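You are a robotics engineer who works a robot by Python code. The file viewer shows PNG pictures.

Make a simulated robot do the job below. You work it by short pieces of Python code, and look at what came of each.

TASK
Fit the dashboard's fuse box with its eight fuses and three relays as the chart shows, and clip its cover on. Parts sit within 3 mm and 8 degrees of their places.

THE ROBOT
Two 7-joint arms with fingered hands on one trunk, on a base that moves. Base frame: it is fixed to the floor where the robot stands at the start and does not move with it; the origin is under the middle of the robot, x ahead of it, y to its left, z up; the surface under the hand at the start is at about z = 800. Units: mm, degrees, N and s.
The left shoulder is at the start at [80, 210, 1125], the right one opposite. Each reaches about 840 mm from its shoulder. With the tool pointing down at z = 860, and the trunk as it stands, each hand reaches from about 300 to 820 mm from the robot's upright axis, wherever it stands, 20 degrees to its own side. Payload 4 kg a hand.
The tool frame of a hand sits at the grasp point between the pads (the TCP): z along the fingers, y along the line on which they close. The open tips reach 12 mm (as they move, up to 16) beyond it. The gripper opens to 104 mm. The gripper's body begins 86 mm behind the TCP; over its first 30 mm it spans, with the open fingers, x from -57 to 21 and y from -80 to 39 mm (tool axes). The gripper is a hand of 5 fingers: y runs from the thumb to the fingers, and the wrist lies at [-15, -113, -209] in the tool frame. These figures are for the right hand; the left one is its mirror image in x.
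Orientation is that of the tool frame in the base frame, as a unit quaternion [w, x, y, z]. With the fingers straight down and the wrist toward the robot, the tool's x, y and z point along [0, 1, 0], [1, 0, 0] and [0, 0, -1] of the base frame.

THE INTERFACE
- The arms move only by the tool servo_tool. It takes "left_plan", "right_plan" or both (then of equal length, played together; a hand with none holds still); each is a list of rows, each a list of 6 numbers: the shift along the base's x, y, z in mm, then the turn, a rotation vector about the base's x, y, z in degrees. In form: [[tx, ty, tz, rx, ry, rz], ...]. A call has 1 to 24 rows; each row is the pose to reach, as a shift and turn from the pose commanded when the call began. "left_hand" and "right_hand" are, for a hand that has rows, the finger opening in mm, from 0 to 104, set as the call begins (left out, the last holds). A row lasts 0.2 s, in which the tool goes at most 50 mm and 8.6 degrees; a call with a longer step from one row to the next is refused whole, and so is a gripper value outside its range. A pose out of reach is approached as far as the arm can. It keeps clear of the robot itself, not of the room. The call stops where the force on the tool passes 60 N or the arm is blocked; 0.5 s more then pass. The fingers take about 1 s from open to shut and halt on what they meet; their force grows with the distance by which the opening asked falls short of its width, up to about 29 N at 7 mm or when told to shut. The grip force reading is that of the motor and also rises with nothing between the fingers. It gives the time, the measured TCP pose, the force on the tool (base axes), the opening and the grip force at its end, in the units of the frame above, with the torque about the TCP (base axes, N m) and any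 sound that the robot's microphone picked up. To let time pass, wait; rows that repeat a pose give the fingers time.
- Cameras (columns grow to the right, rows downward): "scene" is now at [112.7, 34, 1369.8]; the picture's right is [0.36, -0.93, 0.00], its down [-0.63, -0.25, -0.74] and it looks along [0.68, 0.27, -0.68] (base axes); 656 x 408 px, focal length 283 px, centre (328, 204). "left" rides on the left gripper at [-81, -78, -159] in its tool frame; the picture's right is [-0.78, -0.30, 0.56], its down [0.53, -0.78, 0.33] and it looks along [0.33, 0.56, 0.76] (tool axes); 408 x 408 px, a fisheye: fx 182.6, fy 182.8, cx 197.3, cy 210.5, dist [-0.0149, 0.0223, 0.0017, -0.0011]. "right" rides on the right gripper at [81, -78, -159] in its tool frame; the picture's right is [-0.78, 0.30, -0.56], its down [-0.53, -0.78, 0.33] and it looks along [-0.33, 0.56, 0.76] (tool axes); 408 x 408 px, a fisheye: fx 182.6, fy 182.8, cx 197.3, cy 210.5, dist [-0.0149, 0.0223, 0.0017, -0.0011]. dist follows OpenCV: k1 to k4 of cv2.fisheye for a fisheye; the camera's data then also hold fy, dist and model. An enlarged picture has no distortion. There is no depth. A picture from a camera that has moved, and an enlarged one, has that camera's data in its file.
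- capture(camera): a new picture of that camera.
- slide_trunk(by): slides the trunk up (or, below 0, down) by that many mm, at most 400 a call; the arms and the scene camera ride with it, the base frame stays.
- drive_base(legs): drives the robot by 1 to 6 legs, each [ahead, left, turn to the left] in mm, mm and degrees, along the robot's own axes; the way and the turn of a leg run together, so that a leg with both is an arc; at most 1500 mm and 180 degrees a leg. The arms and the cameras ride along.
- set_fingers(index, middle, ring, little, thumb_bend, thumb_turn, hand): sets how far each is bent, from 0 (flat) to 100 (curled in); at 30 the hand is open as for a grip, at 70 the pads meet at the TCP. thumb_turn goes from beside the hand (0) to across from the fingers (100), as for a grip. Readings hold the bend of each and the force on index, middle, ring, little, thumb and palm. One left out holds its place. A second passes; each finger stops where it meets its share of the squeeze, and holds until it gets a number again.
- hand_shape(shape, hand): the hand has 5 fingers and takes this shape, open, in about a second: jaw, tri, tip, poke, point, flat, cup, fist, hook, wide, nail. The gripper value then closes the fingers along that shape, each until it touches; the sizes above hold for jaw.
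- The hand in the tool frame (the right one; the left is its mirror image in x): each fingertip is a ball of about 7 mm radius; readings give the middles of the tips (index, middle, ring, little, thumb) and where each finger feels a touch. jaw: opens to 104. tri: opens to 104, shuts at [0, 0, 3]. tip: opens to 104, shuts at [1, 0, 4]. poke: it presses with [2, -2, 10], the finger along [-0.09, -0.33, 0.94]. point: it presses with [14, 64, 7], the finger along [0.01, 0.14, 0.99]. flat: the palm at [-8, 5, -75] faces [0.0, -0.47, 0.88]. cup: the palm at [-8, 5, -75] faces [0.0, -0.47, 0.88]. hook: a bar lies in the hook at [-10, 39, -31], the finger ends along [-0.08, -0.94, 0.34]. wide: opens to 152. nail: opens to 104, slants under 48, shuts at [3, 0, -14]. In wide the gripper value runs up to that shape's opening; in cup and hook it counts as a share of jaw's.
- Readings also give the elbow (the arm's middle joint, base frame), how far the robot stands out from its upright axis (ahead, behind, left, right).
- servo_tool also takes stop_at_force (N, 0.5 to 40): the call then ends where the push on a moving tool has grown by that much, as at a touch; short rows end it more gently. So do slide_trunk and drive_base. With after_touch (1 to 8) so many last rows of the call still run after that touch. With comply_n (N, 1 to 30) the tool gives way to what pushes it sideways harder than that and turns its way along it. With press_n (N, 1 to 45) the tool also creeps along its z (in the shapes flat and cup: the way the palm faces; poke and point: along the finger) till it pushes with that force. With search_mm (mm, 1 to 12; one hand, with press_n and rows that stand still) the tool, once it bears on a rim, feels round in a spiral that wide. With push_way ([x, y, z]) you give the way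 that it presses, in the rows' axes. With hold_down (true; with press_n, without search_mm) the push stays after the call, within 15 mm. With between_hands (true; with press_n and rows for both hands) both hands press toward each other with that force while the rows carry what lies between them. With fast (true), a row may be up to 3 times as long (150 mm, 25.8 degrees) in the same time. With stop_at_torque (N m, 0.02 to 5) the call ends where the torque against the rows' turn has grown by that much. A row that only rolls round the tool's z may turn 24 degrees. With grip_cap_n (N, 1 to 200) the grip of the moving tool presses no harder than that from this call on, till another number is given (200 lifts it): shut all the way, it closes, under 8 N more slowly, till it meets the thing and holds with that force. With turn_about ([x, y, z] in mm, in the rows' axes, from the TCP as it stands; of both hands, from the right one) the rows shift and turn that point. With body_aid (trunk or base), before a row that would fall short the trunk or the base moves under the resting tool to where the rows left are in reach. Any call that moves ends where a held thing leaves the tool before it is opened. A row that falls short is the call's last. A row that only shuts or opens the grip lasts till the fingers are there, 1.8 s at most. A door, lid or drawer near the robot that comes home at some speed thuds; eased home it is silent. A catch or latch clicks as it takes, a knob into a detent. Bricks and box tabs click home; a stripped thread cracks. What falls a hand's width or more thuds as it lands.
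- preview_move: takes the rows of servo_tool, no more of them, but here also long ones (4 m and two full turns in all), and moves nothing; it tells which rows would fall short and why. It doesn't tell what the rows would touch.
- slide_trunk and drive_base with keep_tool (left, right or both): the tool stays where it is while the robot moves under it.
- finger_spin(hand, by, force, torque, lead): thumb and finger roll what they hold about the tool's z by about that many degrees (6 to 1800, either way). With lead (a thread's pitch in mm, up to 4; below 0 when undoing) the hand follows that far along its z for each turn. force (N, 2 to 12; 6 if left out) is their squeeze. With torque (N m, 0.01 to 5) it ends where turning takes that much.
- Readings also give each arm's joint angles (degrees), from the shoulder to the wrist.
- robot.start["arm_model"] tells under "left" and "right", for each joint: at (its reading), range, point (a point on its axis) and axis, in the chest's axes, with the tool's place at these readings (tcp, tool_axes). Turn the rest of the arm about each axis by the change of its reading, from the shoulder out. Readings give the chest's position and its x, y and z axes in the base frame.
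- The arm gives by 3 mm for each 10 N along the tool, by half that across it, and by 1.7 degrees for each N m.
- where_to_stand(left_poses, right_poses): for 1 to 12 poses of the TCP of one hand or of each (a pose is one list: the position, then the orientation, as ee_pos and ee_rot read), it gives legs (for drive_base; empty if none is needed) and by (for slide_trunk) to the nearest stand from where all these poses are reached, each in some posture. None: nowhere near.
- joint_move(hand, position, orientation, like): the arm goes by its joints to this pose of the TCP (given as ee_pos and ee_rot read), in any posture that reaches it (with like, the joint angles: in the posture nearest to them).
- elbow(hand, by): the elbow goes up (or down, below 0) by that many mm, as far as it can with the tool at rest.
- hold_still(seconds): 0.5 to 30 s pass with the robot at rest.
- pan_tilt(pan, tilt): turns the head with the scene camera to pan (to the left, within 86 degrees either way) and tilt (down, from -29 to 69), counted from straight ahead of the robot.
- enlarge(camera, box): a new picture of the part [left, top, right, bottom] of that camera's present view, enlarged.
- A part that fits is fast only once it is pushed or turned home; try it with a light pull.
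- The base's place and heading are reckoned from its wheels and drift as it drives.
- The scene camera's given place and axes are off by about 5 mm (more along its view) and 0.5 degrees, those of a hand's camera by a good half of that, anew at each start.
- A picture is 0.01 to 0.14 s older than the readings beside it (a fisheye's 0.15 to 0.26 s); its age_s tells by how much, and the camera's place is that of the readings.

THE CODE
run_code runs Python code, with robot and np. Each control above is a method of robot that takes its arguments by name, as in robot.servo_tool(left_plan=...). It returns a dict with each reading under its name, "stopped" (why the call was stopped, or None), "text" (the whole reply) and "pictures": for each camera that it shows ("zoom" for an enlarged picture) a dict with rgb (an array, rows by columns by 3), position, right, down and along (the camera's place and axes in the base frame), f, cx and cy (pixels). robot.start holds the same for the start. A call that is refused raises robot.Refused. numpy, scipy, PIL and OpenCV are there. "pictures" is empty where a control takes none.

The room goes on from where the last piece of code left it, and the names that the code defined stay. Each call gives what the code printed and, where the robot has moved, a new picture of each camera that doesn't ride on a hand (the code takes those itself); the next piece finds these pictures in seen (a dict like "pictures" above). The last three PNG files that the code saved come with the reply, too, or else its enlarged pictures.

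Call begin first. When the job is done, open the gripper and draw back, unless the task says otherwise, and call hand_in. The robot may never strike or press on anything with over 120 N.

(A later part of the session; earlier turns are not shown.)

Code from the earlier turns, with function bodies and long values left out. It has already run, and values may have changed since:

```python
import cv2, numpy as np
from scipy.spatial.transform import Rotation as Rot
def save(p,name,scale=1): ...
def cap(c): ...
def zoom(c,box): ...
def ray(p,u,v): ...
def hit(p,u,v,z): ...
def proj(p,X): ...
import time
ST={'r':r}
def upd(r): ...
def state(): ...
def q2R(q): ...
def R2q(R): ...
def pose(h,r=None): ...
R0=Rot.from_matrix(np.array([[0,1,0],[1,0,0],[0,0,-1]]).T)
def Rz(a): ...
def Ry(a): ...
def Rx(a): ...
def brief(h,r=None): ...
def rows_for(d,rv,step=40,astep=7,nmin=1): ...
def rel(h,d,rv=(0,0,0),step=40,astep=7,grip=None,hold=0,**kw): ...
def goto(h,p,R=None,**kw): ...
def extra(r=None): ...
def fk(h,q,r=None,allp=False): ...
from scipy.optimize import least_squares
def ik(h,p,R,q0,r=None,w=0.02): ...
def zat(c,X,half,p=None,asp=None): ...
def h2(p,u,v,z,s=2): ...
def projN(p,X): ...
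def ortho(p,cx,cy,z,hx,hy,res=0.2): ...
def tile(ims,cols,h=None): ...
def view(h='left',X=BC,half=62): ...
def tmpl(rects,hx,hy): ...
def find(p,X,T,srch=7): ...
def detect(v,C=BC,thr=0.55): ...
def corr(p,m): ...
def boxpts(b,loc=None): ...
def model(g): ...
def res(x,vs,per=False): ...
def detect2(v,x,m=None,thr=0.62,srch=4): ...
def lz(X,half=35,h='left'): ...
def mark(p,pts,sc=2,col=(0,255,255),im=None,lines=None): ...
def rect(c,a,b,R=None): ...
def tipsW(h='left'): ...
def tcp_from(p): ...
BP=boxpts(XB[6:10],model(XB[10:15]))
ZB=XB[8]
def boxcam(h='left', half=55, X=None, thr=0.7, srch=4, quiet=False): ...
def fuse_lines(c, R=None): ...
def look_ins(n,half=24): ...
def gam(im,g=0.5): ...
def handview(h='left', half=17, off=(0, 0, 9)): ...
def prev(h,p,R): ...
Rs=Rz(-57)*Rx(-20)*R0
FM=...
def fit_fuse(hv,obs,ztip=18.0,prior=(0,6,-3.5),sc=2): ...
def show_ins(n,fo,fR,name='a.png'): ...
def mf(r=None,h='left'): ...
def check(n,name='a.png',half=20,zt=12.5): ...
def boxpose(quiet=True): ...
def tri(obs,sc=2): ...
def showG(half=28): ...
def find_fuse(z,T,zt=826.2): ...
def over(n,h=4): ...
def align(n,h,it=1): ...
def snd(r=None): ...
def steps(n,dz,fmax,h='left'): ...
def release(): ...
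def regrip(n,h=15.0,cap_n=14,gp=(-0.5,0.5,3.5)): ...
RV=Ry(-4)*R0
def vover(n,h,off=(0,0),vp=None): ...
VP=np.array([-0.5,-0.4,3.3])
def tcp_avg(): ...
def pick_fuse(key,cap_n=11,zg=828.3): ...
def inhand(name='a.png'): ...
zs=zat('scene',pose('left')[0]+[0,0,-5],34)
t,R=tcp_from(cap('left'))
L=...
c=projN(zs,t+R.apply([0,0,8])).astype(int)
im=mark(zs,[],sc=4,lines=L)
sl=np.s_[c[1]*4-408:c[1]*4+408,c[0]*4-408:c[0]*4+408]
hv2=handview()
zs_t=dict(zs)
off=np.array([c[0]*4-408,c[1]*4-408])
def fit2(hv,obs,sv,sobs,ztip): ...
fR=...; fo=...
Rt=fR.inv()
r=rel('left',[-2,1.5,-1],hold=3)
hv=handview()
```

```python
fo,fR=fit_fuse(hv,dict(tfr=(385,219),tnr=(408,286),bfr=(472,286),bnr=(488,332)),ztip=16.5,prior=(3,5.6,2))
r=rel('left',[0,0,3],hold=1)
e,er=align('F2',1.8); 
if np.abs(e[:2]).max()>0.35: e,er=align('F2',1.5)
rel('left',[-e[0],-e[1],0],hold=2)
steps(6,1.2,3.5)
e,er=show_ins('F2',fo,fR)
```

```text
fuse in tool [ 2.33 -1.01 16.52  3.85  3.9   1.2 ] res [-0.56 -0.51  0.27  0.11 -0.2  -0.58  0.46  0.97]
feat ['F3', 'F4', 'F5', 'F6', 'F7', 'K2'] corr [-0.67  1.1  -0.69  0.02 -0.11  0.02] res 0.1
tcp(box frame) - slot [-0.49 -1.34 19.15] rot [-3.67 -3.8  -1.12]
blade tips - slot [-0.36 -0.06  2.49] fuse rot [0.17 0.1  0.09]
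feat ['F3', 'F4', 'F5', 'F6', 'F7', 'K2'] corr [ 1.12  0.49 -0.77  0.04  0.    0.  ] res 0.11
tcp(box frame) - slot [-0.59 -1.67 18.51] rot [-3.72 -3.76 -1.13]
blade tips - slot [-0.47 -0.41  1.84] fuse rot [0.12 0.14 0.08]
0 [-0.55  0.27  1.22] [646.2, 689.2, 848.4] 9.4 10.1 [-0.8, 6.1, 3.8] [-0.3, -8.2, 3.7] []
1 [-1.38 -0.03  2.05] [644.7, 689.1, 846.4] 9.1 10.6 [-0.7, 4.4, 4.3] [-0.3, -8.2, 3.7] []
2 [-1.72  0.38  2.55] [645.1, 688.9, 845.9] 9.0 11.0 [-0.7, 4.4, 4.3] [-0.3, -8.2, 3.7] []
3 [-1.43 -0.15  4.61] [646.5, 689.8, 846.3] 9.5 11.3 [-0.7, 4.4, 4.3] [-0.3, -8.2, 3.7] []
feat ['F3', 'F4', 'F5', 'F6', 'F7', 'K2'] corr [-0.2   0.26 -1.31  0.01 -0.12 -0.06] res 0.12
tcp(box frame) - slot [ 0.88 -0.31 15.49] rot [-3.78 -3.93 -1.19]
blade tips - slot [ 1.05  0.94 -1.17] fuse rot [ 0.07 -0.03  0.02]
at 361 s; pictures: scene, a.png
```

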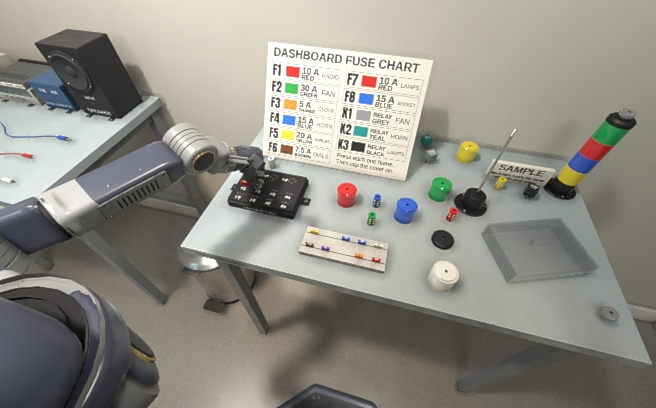

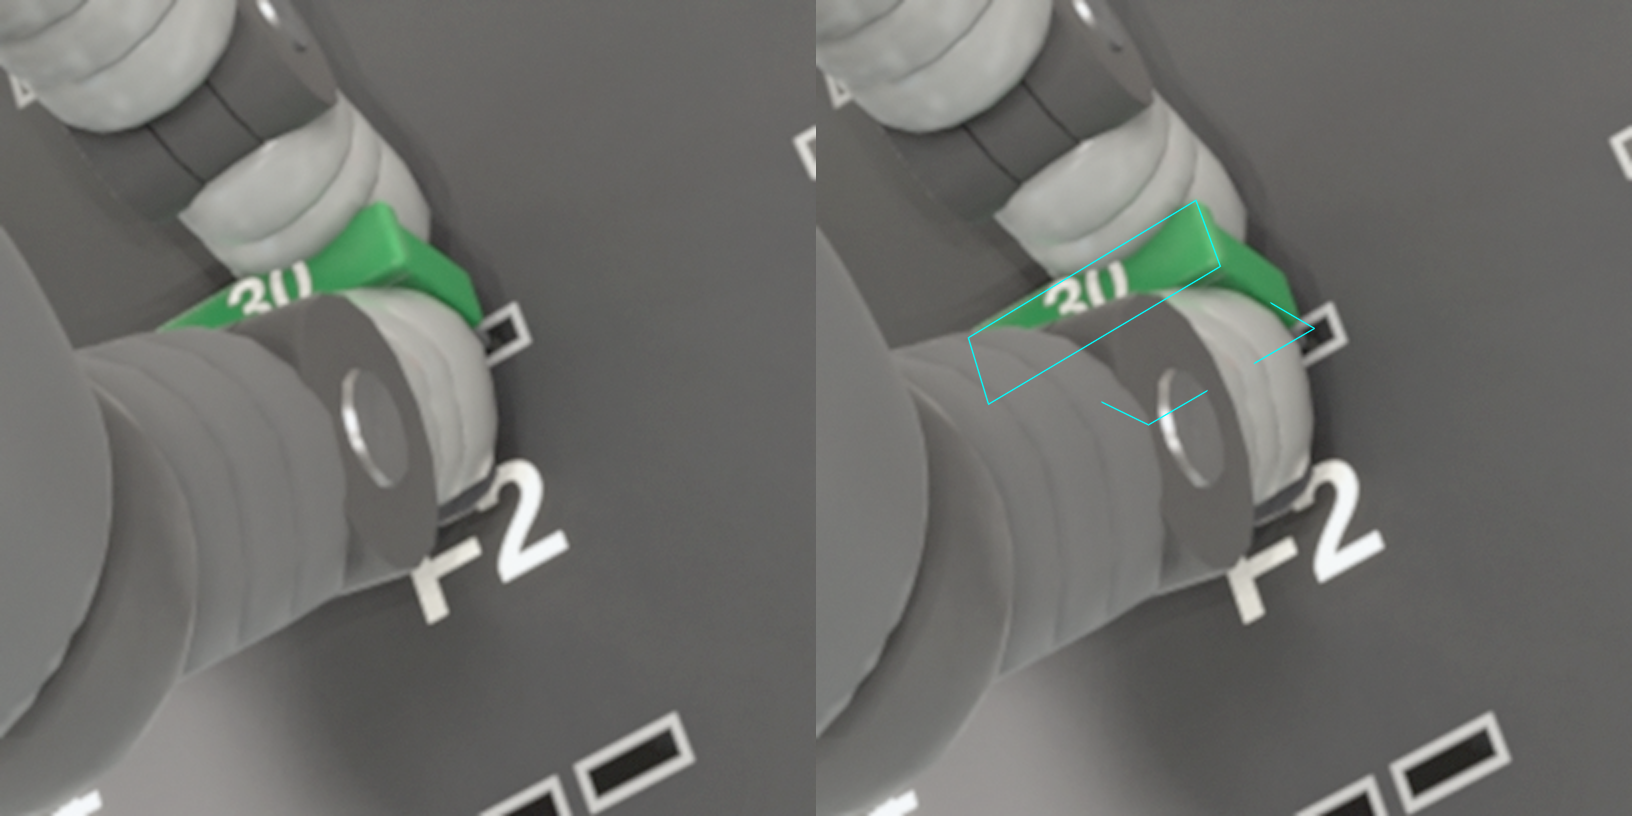

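```python
def push(n,dz,fmax,k=0.35,zmin=None,h='left',until_snap=True):
    for i in range(n):
        f=mf(h=h); lat=np.where(np.abs(f[:2])>0.5,np.clip(k*f[:2],-0.6,0.6),0)
        r=rel(h,[lat[0],lat[1],-dz],hold=3); f=mf(r,h); s_=snd(r); ff=r[h+'_finger forces']
        print(i,f,r[h+'_ee_pos'],ff[0],ff[4],s_)
        if s_ and until_snap: return True
        if f[2]>fmax or (zmin and r[h+'_ee_pos'][2]<zmin): break
    return False
r=rel('left',[-0.9,-0.8,0],hold=3); print(mf())
push(7,1.2,10)
e,er=show_ins('F2',fo,fR)
```

```text
[-1.36 -0.02  4.01]
0 [-0.14 -0.32  5.8 ] [644.9, 688.6, 845.4] 9.8 10.4 []
1 [-0.65  0.25  6.7 ] [644.1, 687.8, 844.7] 9.6 10.9 []
2 [-0.9  -0.42  7.76] [644.2, 687.6, 844.3] 9.6 11.1 []
3 [-0.9  -1.27  8.92] [644.8, 687.5, 844.5] 9.7 11.4 []
4 [-1.28 -0.31  9.59] [644.3, 687.2, 844.1] 10.4 10.9 []
5 [-0.92 -1.   10.15] [643.8, 686.3, 842.6] 9.8 11.7 []
feat ['F3', 'F4', 'F5', 'F6', 'F7', 'K2'] corr [ 0.51  1.89 -0.11  0.01 -0.06 -0.08] res 0.15
tcp(box frame) - slot [-0.26 -2.83 12.37] rot [-3.83 -4.1  -1.25]
blade tips - slot [-0.04 -1.6  -4.3 ] fuse rot [ 0.01 -0.21 -0.04]
at 368 s; pictures: scene, a.png
```

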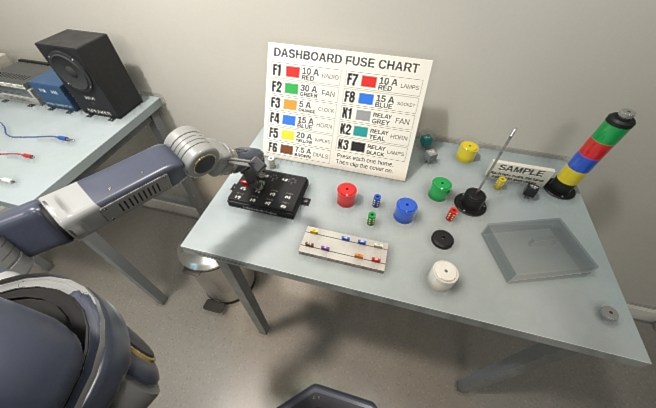

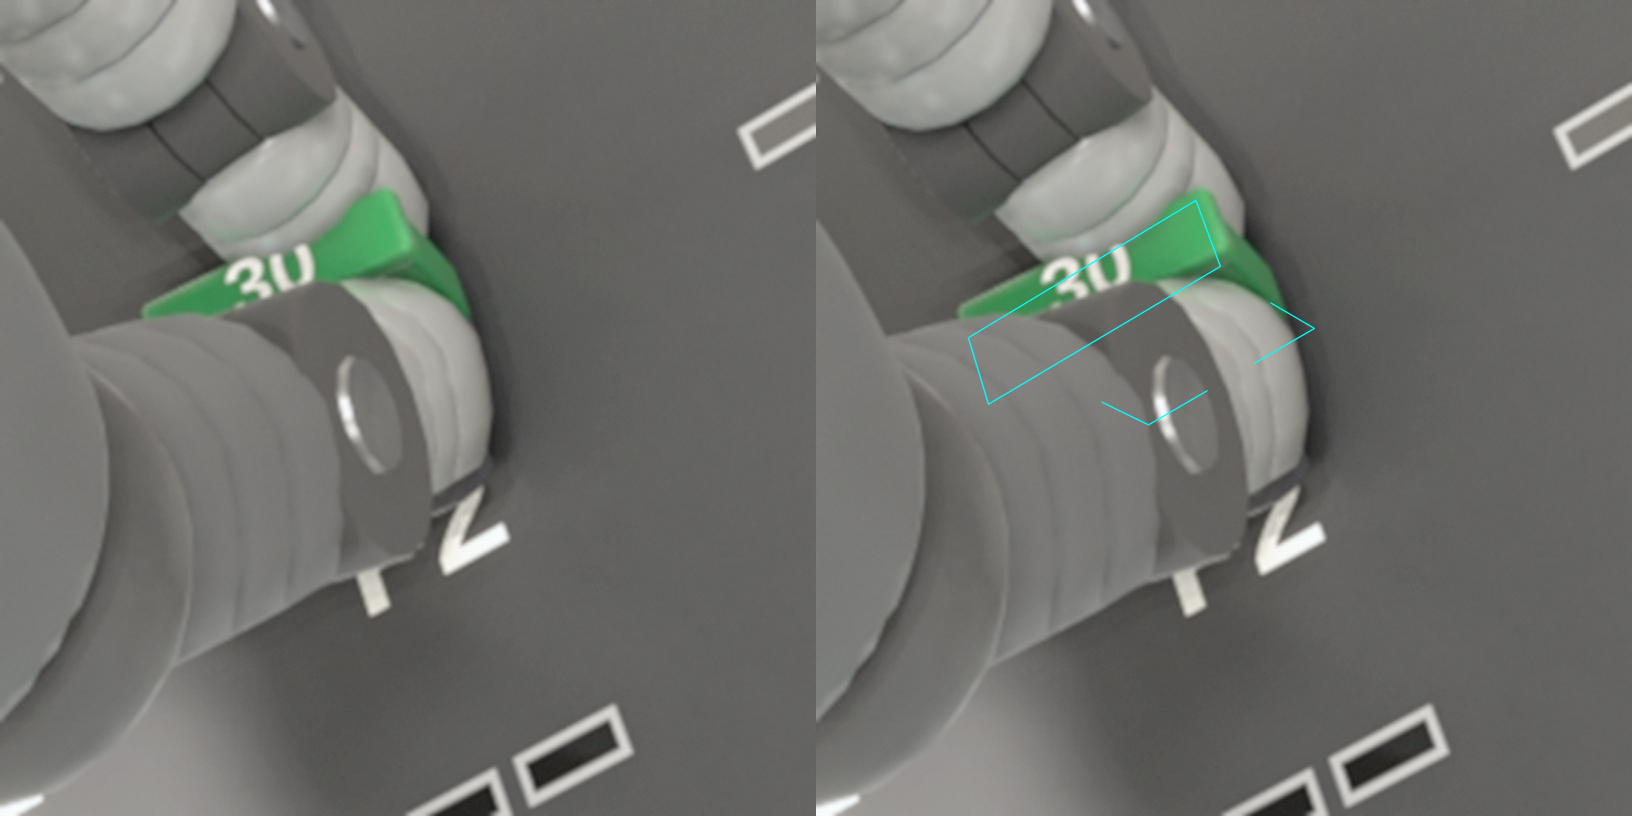

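```python
r=rel('left',[0,2.0,0],hold=3); print(mf(),snd())
push(2,1.0,13,k=0)
e,er=show_ins('F2',fo,fR)
```

```text
[-1.55 -2.55  9.73] []
0 [-0.76 -2.42 10.79] [644.8, 688.6, 841.9] 10.3 13.8 []
1 [-1.17 -2.08 13.19] [643.8, 687.9, 843.2] 10.8 16.7 []
feat ['F3', 'F4', 'F5', 'F6', 'F7', 'K2'] corr [ 0.82  1.48 -0.95 -0.   -0.03 -0.07] res 0.12
tcp(box frame) - slot [-0.69 -2.01 12.08] rot [-3.96 -4.26 -1.28]
blade tips - slot [-0.42 -0.82 -4.59] fuse rot [-0.11 -0.36 -0.06]
at 371 s; pictures: scene, a.png
```

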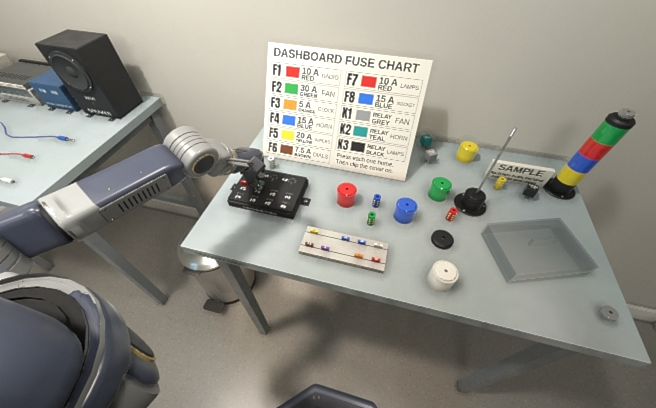

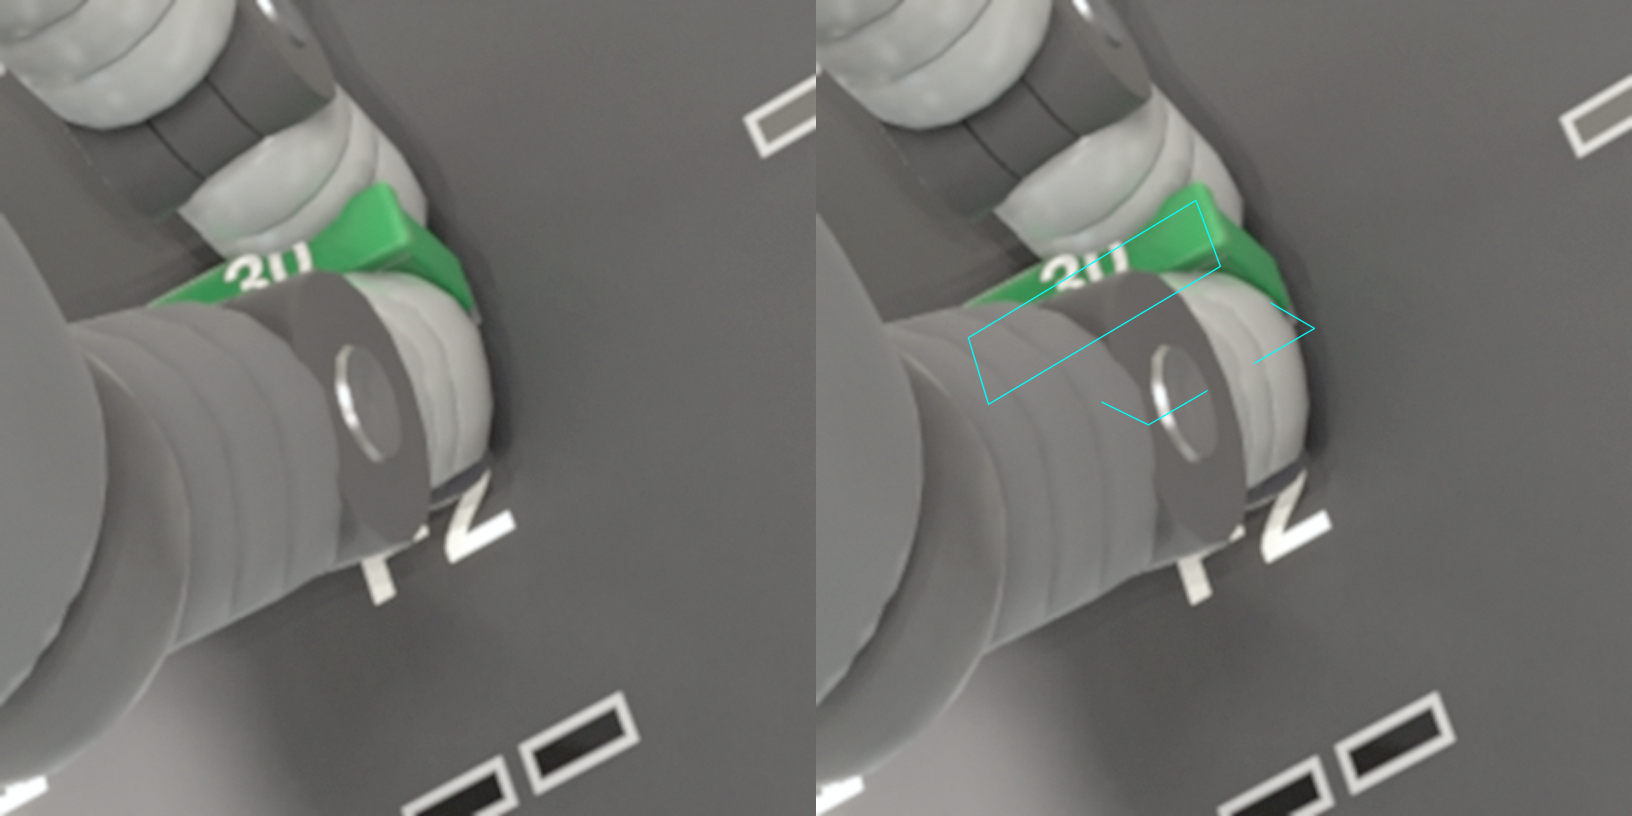

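```python
def release(fmin=6):
    for i in range(10):
        f=mf()[2]
        if f<fmin: break
        rel('left',[0,0,min(3,max(0.8,(f-fmin+1.5)*0.4))],hold=3); print('unload',mf(),snd())
    rows=[[0,0,min(4,1.0*(i+1)),0,0,0] for i in range(6)]
    r=upd(robot.servo_tool(left_plan=rows,left_hand=18)); print(mf(),snd())
    r=rel('left',[0,0,18],step=6,hold=1); state()
release(); z=check('F2')
```

```text
unload [-0.33 -2.56  7.94] []
unload [-0.69 -3.32  5.91] []
[0.25 0.   0.7 ] []
feat ['F3', 'F4', 'F5', 'F6', 'F7', 'K2'] corr [ 0.39  1.1   1.84 -0.   -0.02 -0.01] res 0.12
at 376 s; pictures: scene, a.png
```

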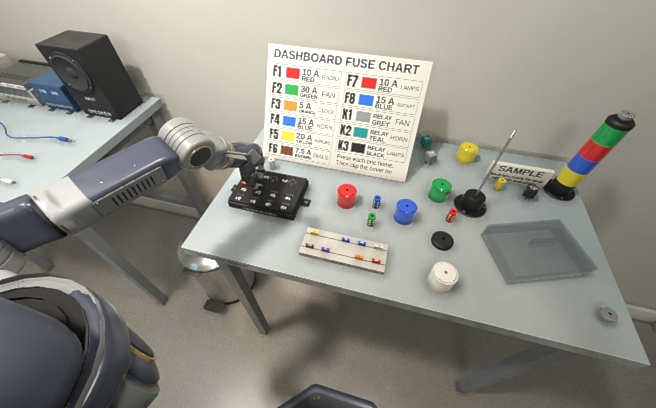

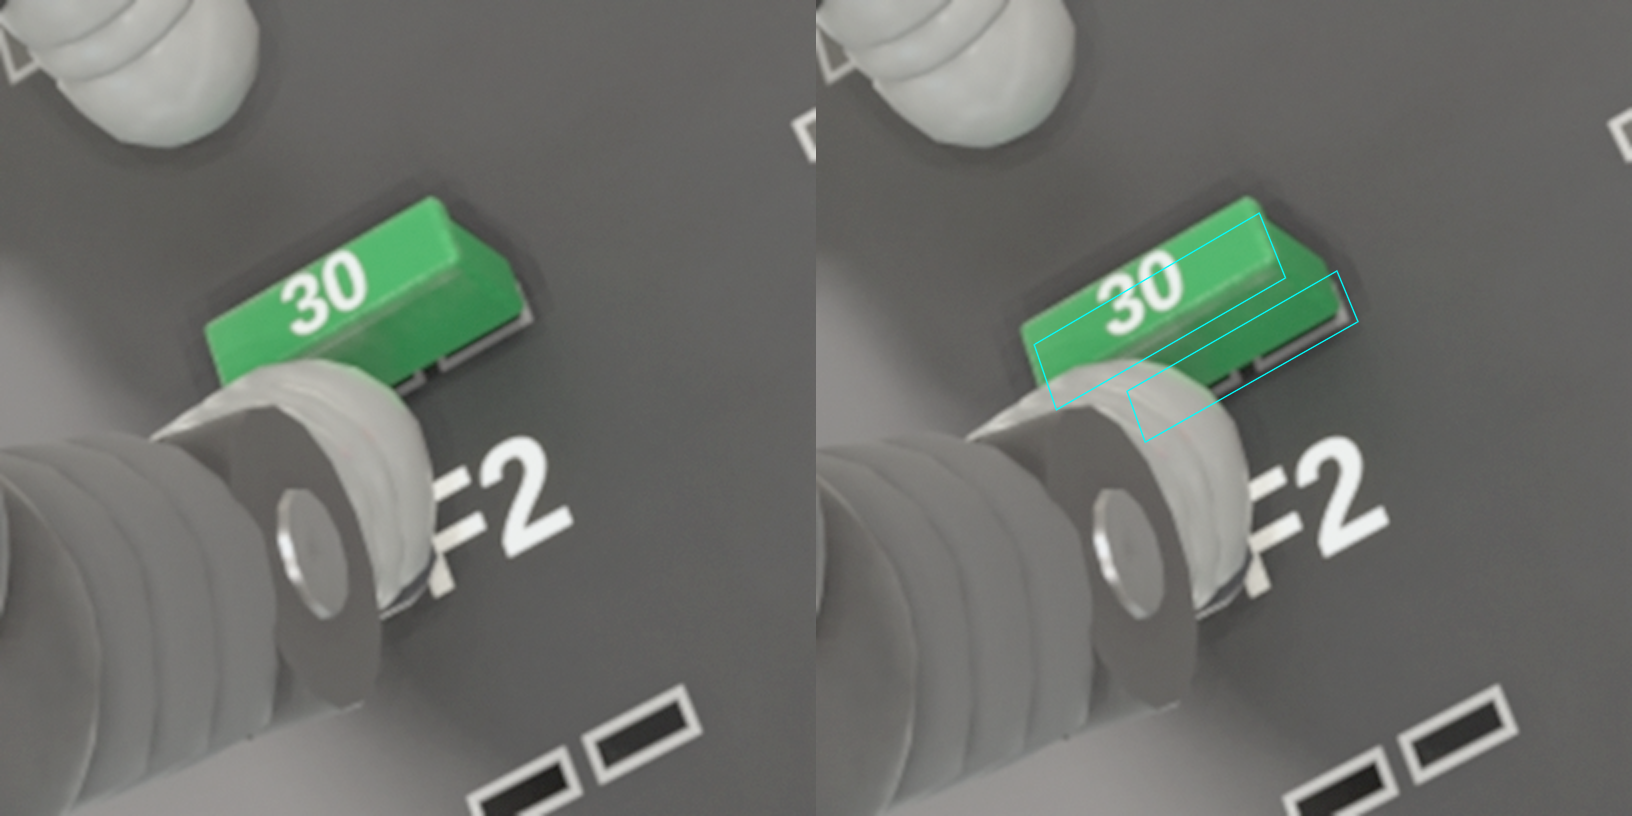

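```python
def vpress(n,proud=2.0,off=(0,0),fmax=15,nmax=14):
    t,R,p,m=boxpose()
    rel('left',[0,0,max(0,ZB+proud+33-t[2])],(RV*R.inv()).as_rotvec(degrees=True),hold=1)
    r=rel('left',[0,0,0],grip=0,hold=10,grip_cap_n=8); print(r['left_fingertips'][0],r['left_fingertips'][4])
    ft=r['left_fingertips']; vp=((np.array(ft[0])+np.array(ft[4]))/2+VP)/2
    vover(n,23.5+proud,off,vp); vover(n,21.5+proud,off,vp)
    ok=push(nmax,1.2,fmax,k=0)
    if ok: push(1,1.0,fmax,k=0)
    z0=check(n,None); t,R,p,m=boxpose(); print(t+R.apply(vp)-BP[n])
    ims=[z0]
    if ok:
        rel('left',[0,0,8],step=4); rel('left',[0,0,10],grip=22,hold=3); state(); ims.append(check(n,None))
    save(tile([mark(q,[],lines=rect(BP[n]+[0,0,12.3],5.2,19.1)+rect(BP[n],4.2,18.4)) for q in ims],2),'a.png')
    return ok
vpress('F2',2.0,(0,0))
```

```text
[-1.8, 4.4, 3.5] [-0.6, -5.6, 3.5]
d [ 1.57  0.25 -5.12]
d [ 0.34  0.36 -0.96]
0 [-0.27 -0.41 -0.33] [644.7, 690.3, 857.6] 0.0 0.0 []
1 [ 0.24 -0.1  -0.22] [644.2, 690.2, 856.4] 0.0 0.0 []
2 [ 0.16 -0.02  0.85] [644.9, 690.5, 854.9] 0.0 0.1 []
3 [-0.63 -0.1   1.46] [645.2, 691.5, 854.5] 0.1 0.0 []
4 [-0.4  -0.13  2.75] [645.5, 691.5, 854.0] 0.0 0.0 []
5 [-0.89 -0.14  4.47] [646.0, 691.0, 853.6] 0.0 0.0 []
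6 [-0.47 -0.25  5.13] [645.6, 690.9, 853.5] 0.0 0.0 []
7 [-0.44  0.12  6.61] [644.7, 691.5, 854.0] 0.1 0.0 []
8 [-0.3   0.53  8.05] [645.0, 691.0, 853.7] 0.1 0.1 []
9 [-0.78  0.54  8.96] [645.9, 690.5, 853.3] 0.1 0.1 []
10 [-1.12  0.51  9.18] [645.9, 690.7, 853.2] 0.1 0.1 ['heard: snap']
0 [-1.22  0.6   9.19] [645.3, 690.4, 852.1] 0.0 0.0 []
feat ['F3', 'F4', 'F5', 'F6', 'F7', 'K2'] corr [ 1.47  0.96 -0.59  0.02  0.   -0.  ] res 0.12
[ 1.01  0.36 17.09]
feat ['F3', 'F4', 'F5', 'F6', 'F7', 'K2'] corr [ 0.92  1.56 -0.11  0.02  0.01  0.03] res 0.1
at 397 s; pictures: scene, a.png
```

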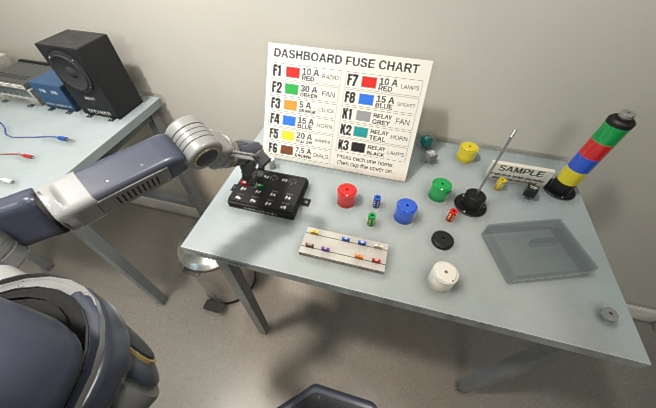

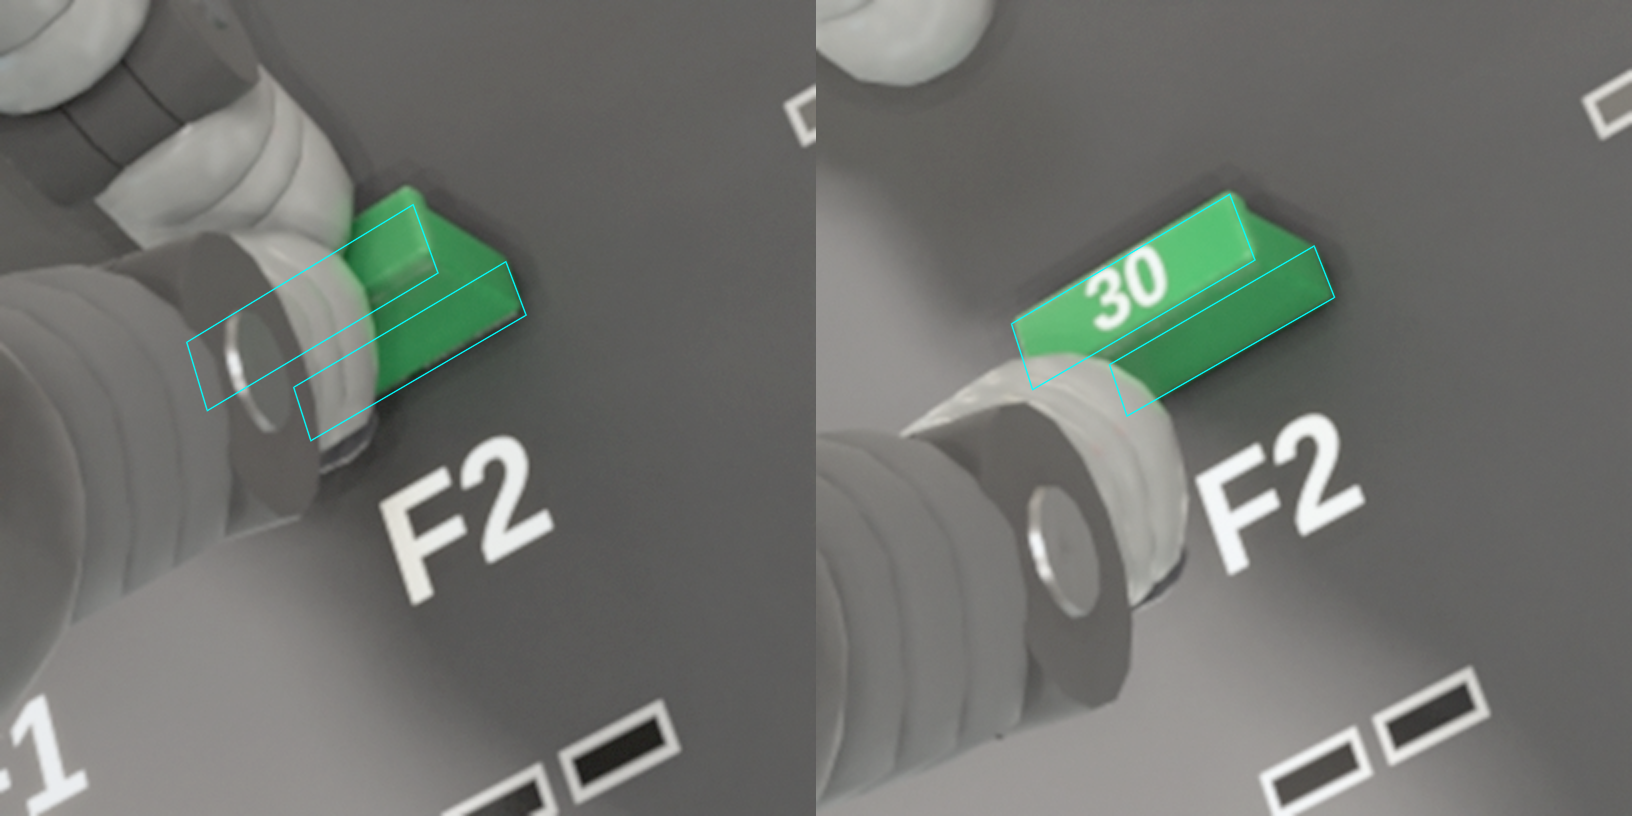

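```python
RG=Ry(-3)*R0; GP=np.array([-0.5,0.5,4.5])
zt=pick_fuse('o',cap_n=10,zg=827.2); hv=inhand(); print(zt)
```

```text
fuse [520.75 406.7  826.2 ] d [ -0.47   0.63 -21.81]
fuse [520.65 406.9  826.2 ] d [-0.41 -1.01 -6.35]
down [ 0.08 -0.11 -0.12] 827.5941539747473
grip 0.3 [15.3, 0.1, 0.1, 0.0, 14.2, 0.1] [-2.2, 2.2, 3.3] [-0.5, -10.9, 3.9] [ 1.22 -0.11  1.66]
tcp z 827.644825321137
lift 0.3 [11.3, 0.0, 0.0, 0.0, 11.7, 0.0] [-1.4, 2.8, 4.0] [-0.2, -9.6, 3.5]
19.944825321136932
at 414 s; pictures: scene, a.png
```

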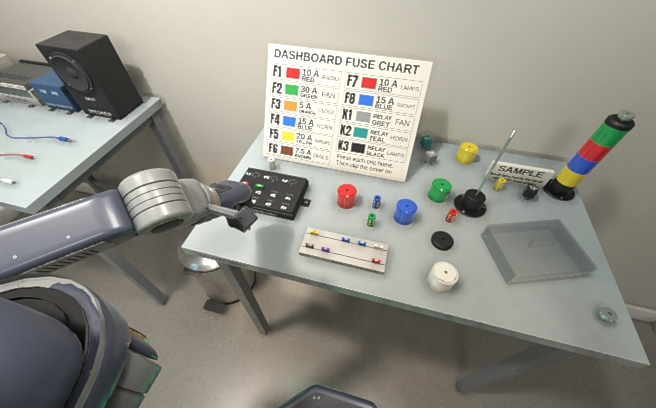

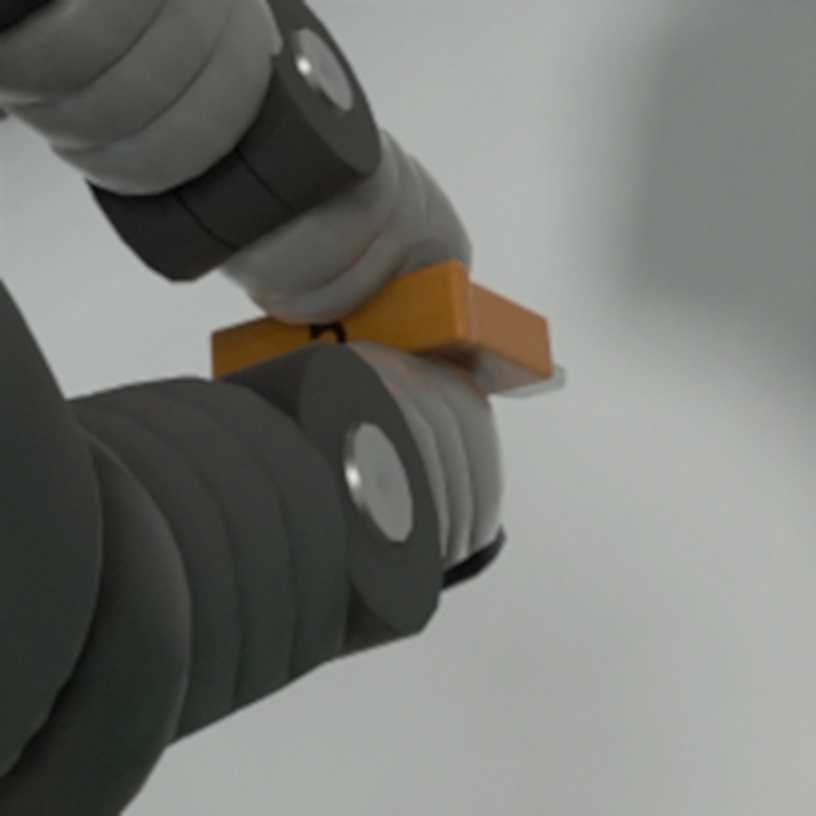

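```python
def fit_fuse(hv,obs,ztip=18.0,prior=(0,4,-3.5),sig=(3,5,10),sc=2):
    def T_(x): return x[:3], R0.inv()*Rot.from_rotvec(x[3:],degrees=True)
    def f(x):
        o,R=T_(x); return np.r_[np.concatenate([((projN(hv,o+R.apply(FM[k]))+.5)*sc-.5-np.array(uv))/(2.5 if k=='tip' else 2.5) for k,uv in obs.items()]),(x[2]-ztip)/.3,(x[3:]-np.array(prior))/np.array(sig)]
    s=least_squares(f,np.r_[0,0,ztip,prior]); print('fuse in tool',s.x,'res',f(s.x)[:-4]); return T_(s.x)
fo,fR=fit_fuse(hv,dict(tfr=(459,260),tnr=(467,342),tfl=(211,332),bfr=(547,320),bnr=(553,376),tip=(540,391)),ztip=18.5)
def touch(n,dx=6):
    Rt=fR.inv()
    goto('left',BP[n]+[dx,0,42]-Rt.apply(fo),Rt)
    goto('left',BP[n]+[dx+1,0,7]-Rt.apply(fo),Rt,step=12,hold=3)
    t,R,p,m=boxpose(); c=t+R.apply(fo)-BP[n]; print('hover',c)
    rel('left',[dx-c[0],-c[1],3-c[2]],(Rt*R.inv()).as_rotvec(degrees=True),hold=3)
    for i in range(10):
        if mf()[2]>0.7: break
        rel('left',[0,0,-0.8],hold=3)
    f=mf(); print('touch',i,f)
    e,er=show_ins(n,fo,fR)
    hv=handview(); hv['rgb']=gam(hv['rgb'],0.6)
    save(tile([mark(hv,[]),mark(hv,[],lines=[(fo+fR.apply(a),fo+fR.apply(b)) for a,b in fuse_lines([0,0,0])])],2),'a.png')
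    print('ztip ->',fo[2]+e[2]+0.2*f[2]); return hv,fo[2]+e[2]+0.2*f[2]
hv,zt=touch('F3')
```

```text
fuse in tool [ -1.17  -2.77  18.55   1.07   3.6  -14.81] res [ 0.11  0.26 -0.03 -0.82 -0.87  0.2   0.49  0.28  0.08  0.89  0.17 -0.84]
hover [ 5.6  -1.04  6.03]
touch 7 [0.3  0.05 1.03]
feat ['F4', 'F6', 'F7', 'F8', 'K3'] corr [ 0.18  1.11  0.06 -0.03 -0.06 -0.02] res 0.21
tcp(box frame) - slot [ 7.19  0.87 16.91] rot [-1.54 -3.27 14.91]
blade tips - slot [ 5.93 -1.33 -1.71] fuse rot [-0.51  0.26  0.08]
ztip -> 17.0504565618982
at 426 s; pictures: scene, a.png
```

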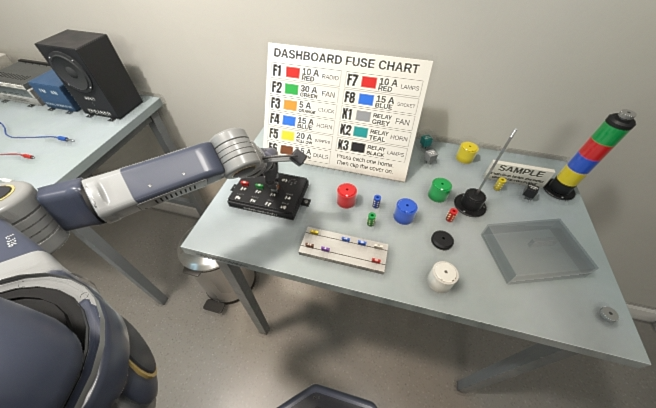

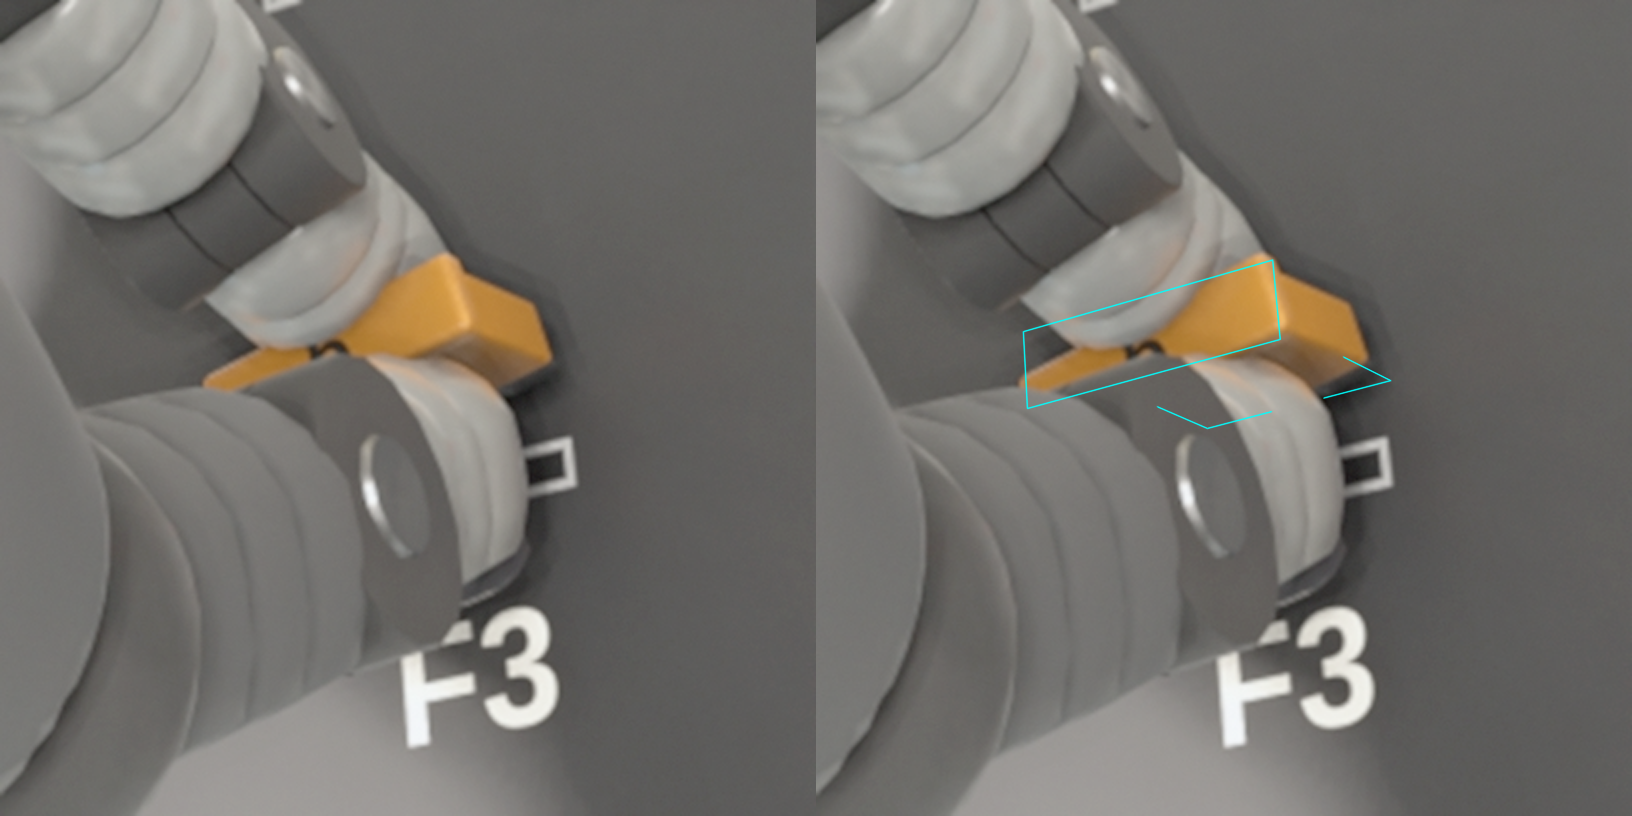

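```python
def boxv(a,b,z0,z1): return np.array([[sx*a/2,sy*b/2,z] for sx in(1,-1) for sy in(1,-1) for z in(z0,z1)])
CAPV=boxv(5.1,19.0,16.9,18.6); BODV=boxv(4.0,18.2,6.4,17)
def sd_poly(P,V):
    H=cv2.convexHull(V.astype(np.float32))[:,0].astype(float); E=np.roll(H,-1,0)-H; N=np.stack([E[:,1],-E[:,0]],1); N/=np.linalg.norm(N,axis=1,keepdims=True)+1e-9
    if ((H.mean(0)-H[0])@N[0])>0: N=-N
    return ((P[:,None,:]-H[None])*N[None]).sum(-1).max(1)
def fuse_mask(hv,seed):
    im=cv2.GaussianBlur(hv['rgb'].astype(np.float32),(0,0),0.8); ch=im/(im.sum(-1,keepdims=True)+6); ch-=ch.mean(-1,keepdims=True)
    sat=np.linalg.norm(ch,axis=-1); u,v=map(int,seed); win=np.s_[max(v-35,0):v+35,max(u-35,0):u+35]
    k=sat[win]>=np.percentile(sat[win],85); ref=np.median(ch[win][k],0)
    s=(ch@ref)/(ref@ref)
    lin=(im-im.mean(-1,keepdims=True))@ref/np.linalg.norm(ref); l0=np.median(lin[win][k])
    m=((s>0.42)&(lin>0.3*l0)).astype(np.uint8); m=cv2.morphologyEx(m,cv2.MORPH_OPEN,np.ones((3,3)))
    box=np.zeros_like(m); box[max(v-90,0):v+110,max(u-190,0):u+110]=1; m*=box
    n,lab,st,_=cv2.connectedComponentsWithStats(m); keep=[i for i in range(1,n) if st[i,4]>60]
    return np.isin(lab,keep).astype(np.uint8)
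def auto_fit(hv,ztip,x0=None,prior=(0,4,-4),sig=(3,4,12)):
    seed=projN(hv,np.array([-8,-1,ztip-15.]))
    m=fuse_mask(hv,seed); P=np.vstack([c[:,0] for c in cv2.findContours(m,cv2.RETR_EXTERNAL,cv2.CHAIN_APPROX_NONE)[0]]).astype(float)[::2]
    def T_(x): return np.array([x[0],x[1],ztip]), R0.inv()*Rot.from_rotvec(x[2:],degrees=True)
    def sd(x):
        o,R=T_(x); return np.minimum(sd_poly(P,projN(hv,o+R.apply(CAPV))),sd_poly(P,projN(hv,o+R.apply(BODV))))+0.3
    def f(x,c):
        d=sd(x); r_=np.where(d>0,d/np.sqrt(1+(d/4)**2)**0.5*1.5,d/np.sqrt(1+(d/c)**2))
        return np.r_[r_*0.5,(x[2:]-np.array(prior))/np.array(sig)]
    best=None
    for yaw in(-14,-4,5):
      for y0 in(-3.5,0.5):
        x=np.array([0,y0,0,4,yaw],float)
        for c in(6,2.5,1.2): s=least_squares(f,x,args=(c,),diff_step=None,x_scale=[1,1,3,3,3],max_nfev=25); x=s.x
        if best is None or s.cost<best[0]: best=(s.cost,x)
    x=best[1]; d=sd(x); print('fit',x,'on-edge',(abs(d)<1).sum(),'/',len(d),'max out',d.max().round(1))
    return (*T_(x),P,d)
def draw_fit(hv,o,R,P=None,d=None):
    q=dict(hv); q['rgb']=gam(hv['rgb'],0.6)
    L=[(o+R.apply(V[i]),o+R.apply(V[j])) for V in(CAPV,BODV) for i in range(8) for j in range(i+1,8) if bin(i^j).count('1')==1 and (V is BODV or (i&1 and j&1))]
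    im=mark(q,[],lines=L)
    if P is not None:
        for p_,dd in zip(P,d): cv2.circle(im,(int(p_[0]*2+.5),int(p_[1]*2+.5)),1,(255,255,255) if abs(dd)<1 else (255,0,255),-1)
    return im
r=rel('left',[0,0,3],hold=3); state()
hv=handview(); t0=time.time(); o,R_,P,d=auto_fit(hv,17.2); print(time.time()-t0,ST['r']['left_fingertips'])
save(draw_fit(hv,o,R_,P,d),'a.png')
```

```text
fit [-0.07 -3.46  0.    3.94 -1.86] on-edge 5 / 197 max out 12.3
0.36708736419677734 [[-1.7, 2.2, 4.7], [8.6, -2.8, -58.7], [25.2, -4.0, -65.3], [37.2, -4.9, -70.3], [-0.5, -13.0, 3.1]]
at 427 s; pictures: scene, a.png
```

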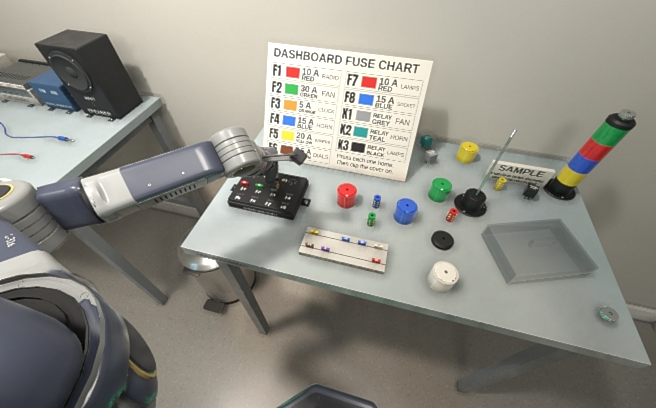

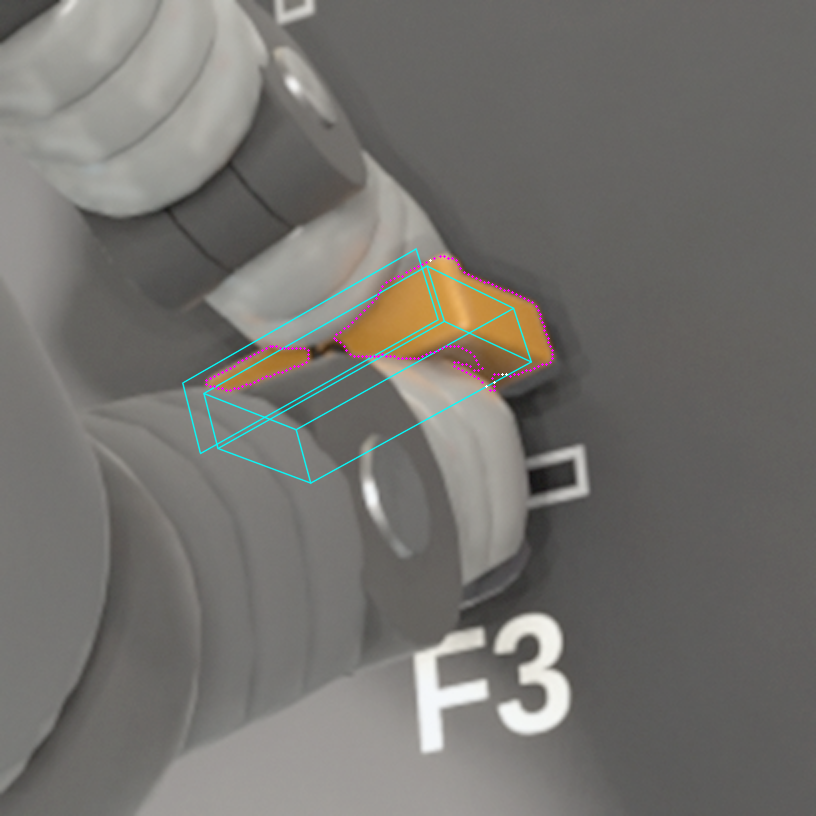

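```python
def sd_poly(P,V):
    H=V[cv2.convexHull(V.astype(np.float32),returnPoints=False)[:,0]]; E=np.roll(H,-1,0)-H; N=np.stack([E[:,1],-E[:,0]],1); N/=np.linalg.norm(N,axis=1,keepdims=True)+1e-9
    if ((H.mean(0)-H[0])@N[0])>0: N=-N
    return ((P[:,None,:]-H[None])*N[None]).sum(-1).max(1)
t0=time.time(); o,R_,P,d=auto_fit(hv,17.2); print(time.time()-t0)
im1=draw_fit(hv,o,R_,P,d)
q=dict(hv2); q['rgb']=gam(hv2['rgb'],1/0.75); o2,R2,P,d=auto_fit(q,16.5)
save(tile([im1,draw_fit(q,o2,R2,P,d)],2),'a.png')
```

```text
fit [-1.76 -3.58  0.13  1.02 -3.17] on-edge 76 / 197 max out 0.9
0.87886643409729
fit [ 1.81  0.18  1.84  3.6  -7.48] on-edge 18 / 101 max out 0.7
at 427 s; pictures: a.png
```

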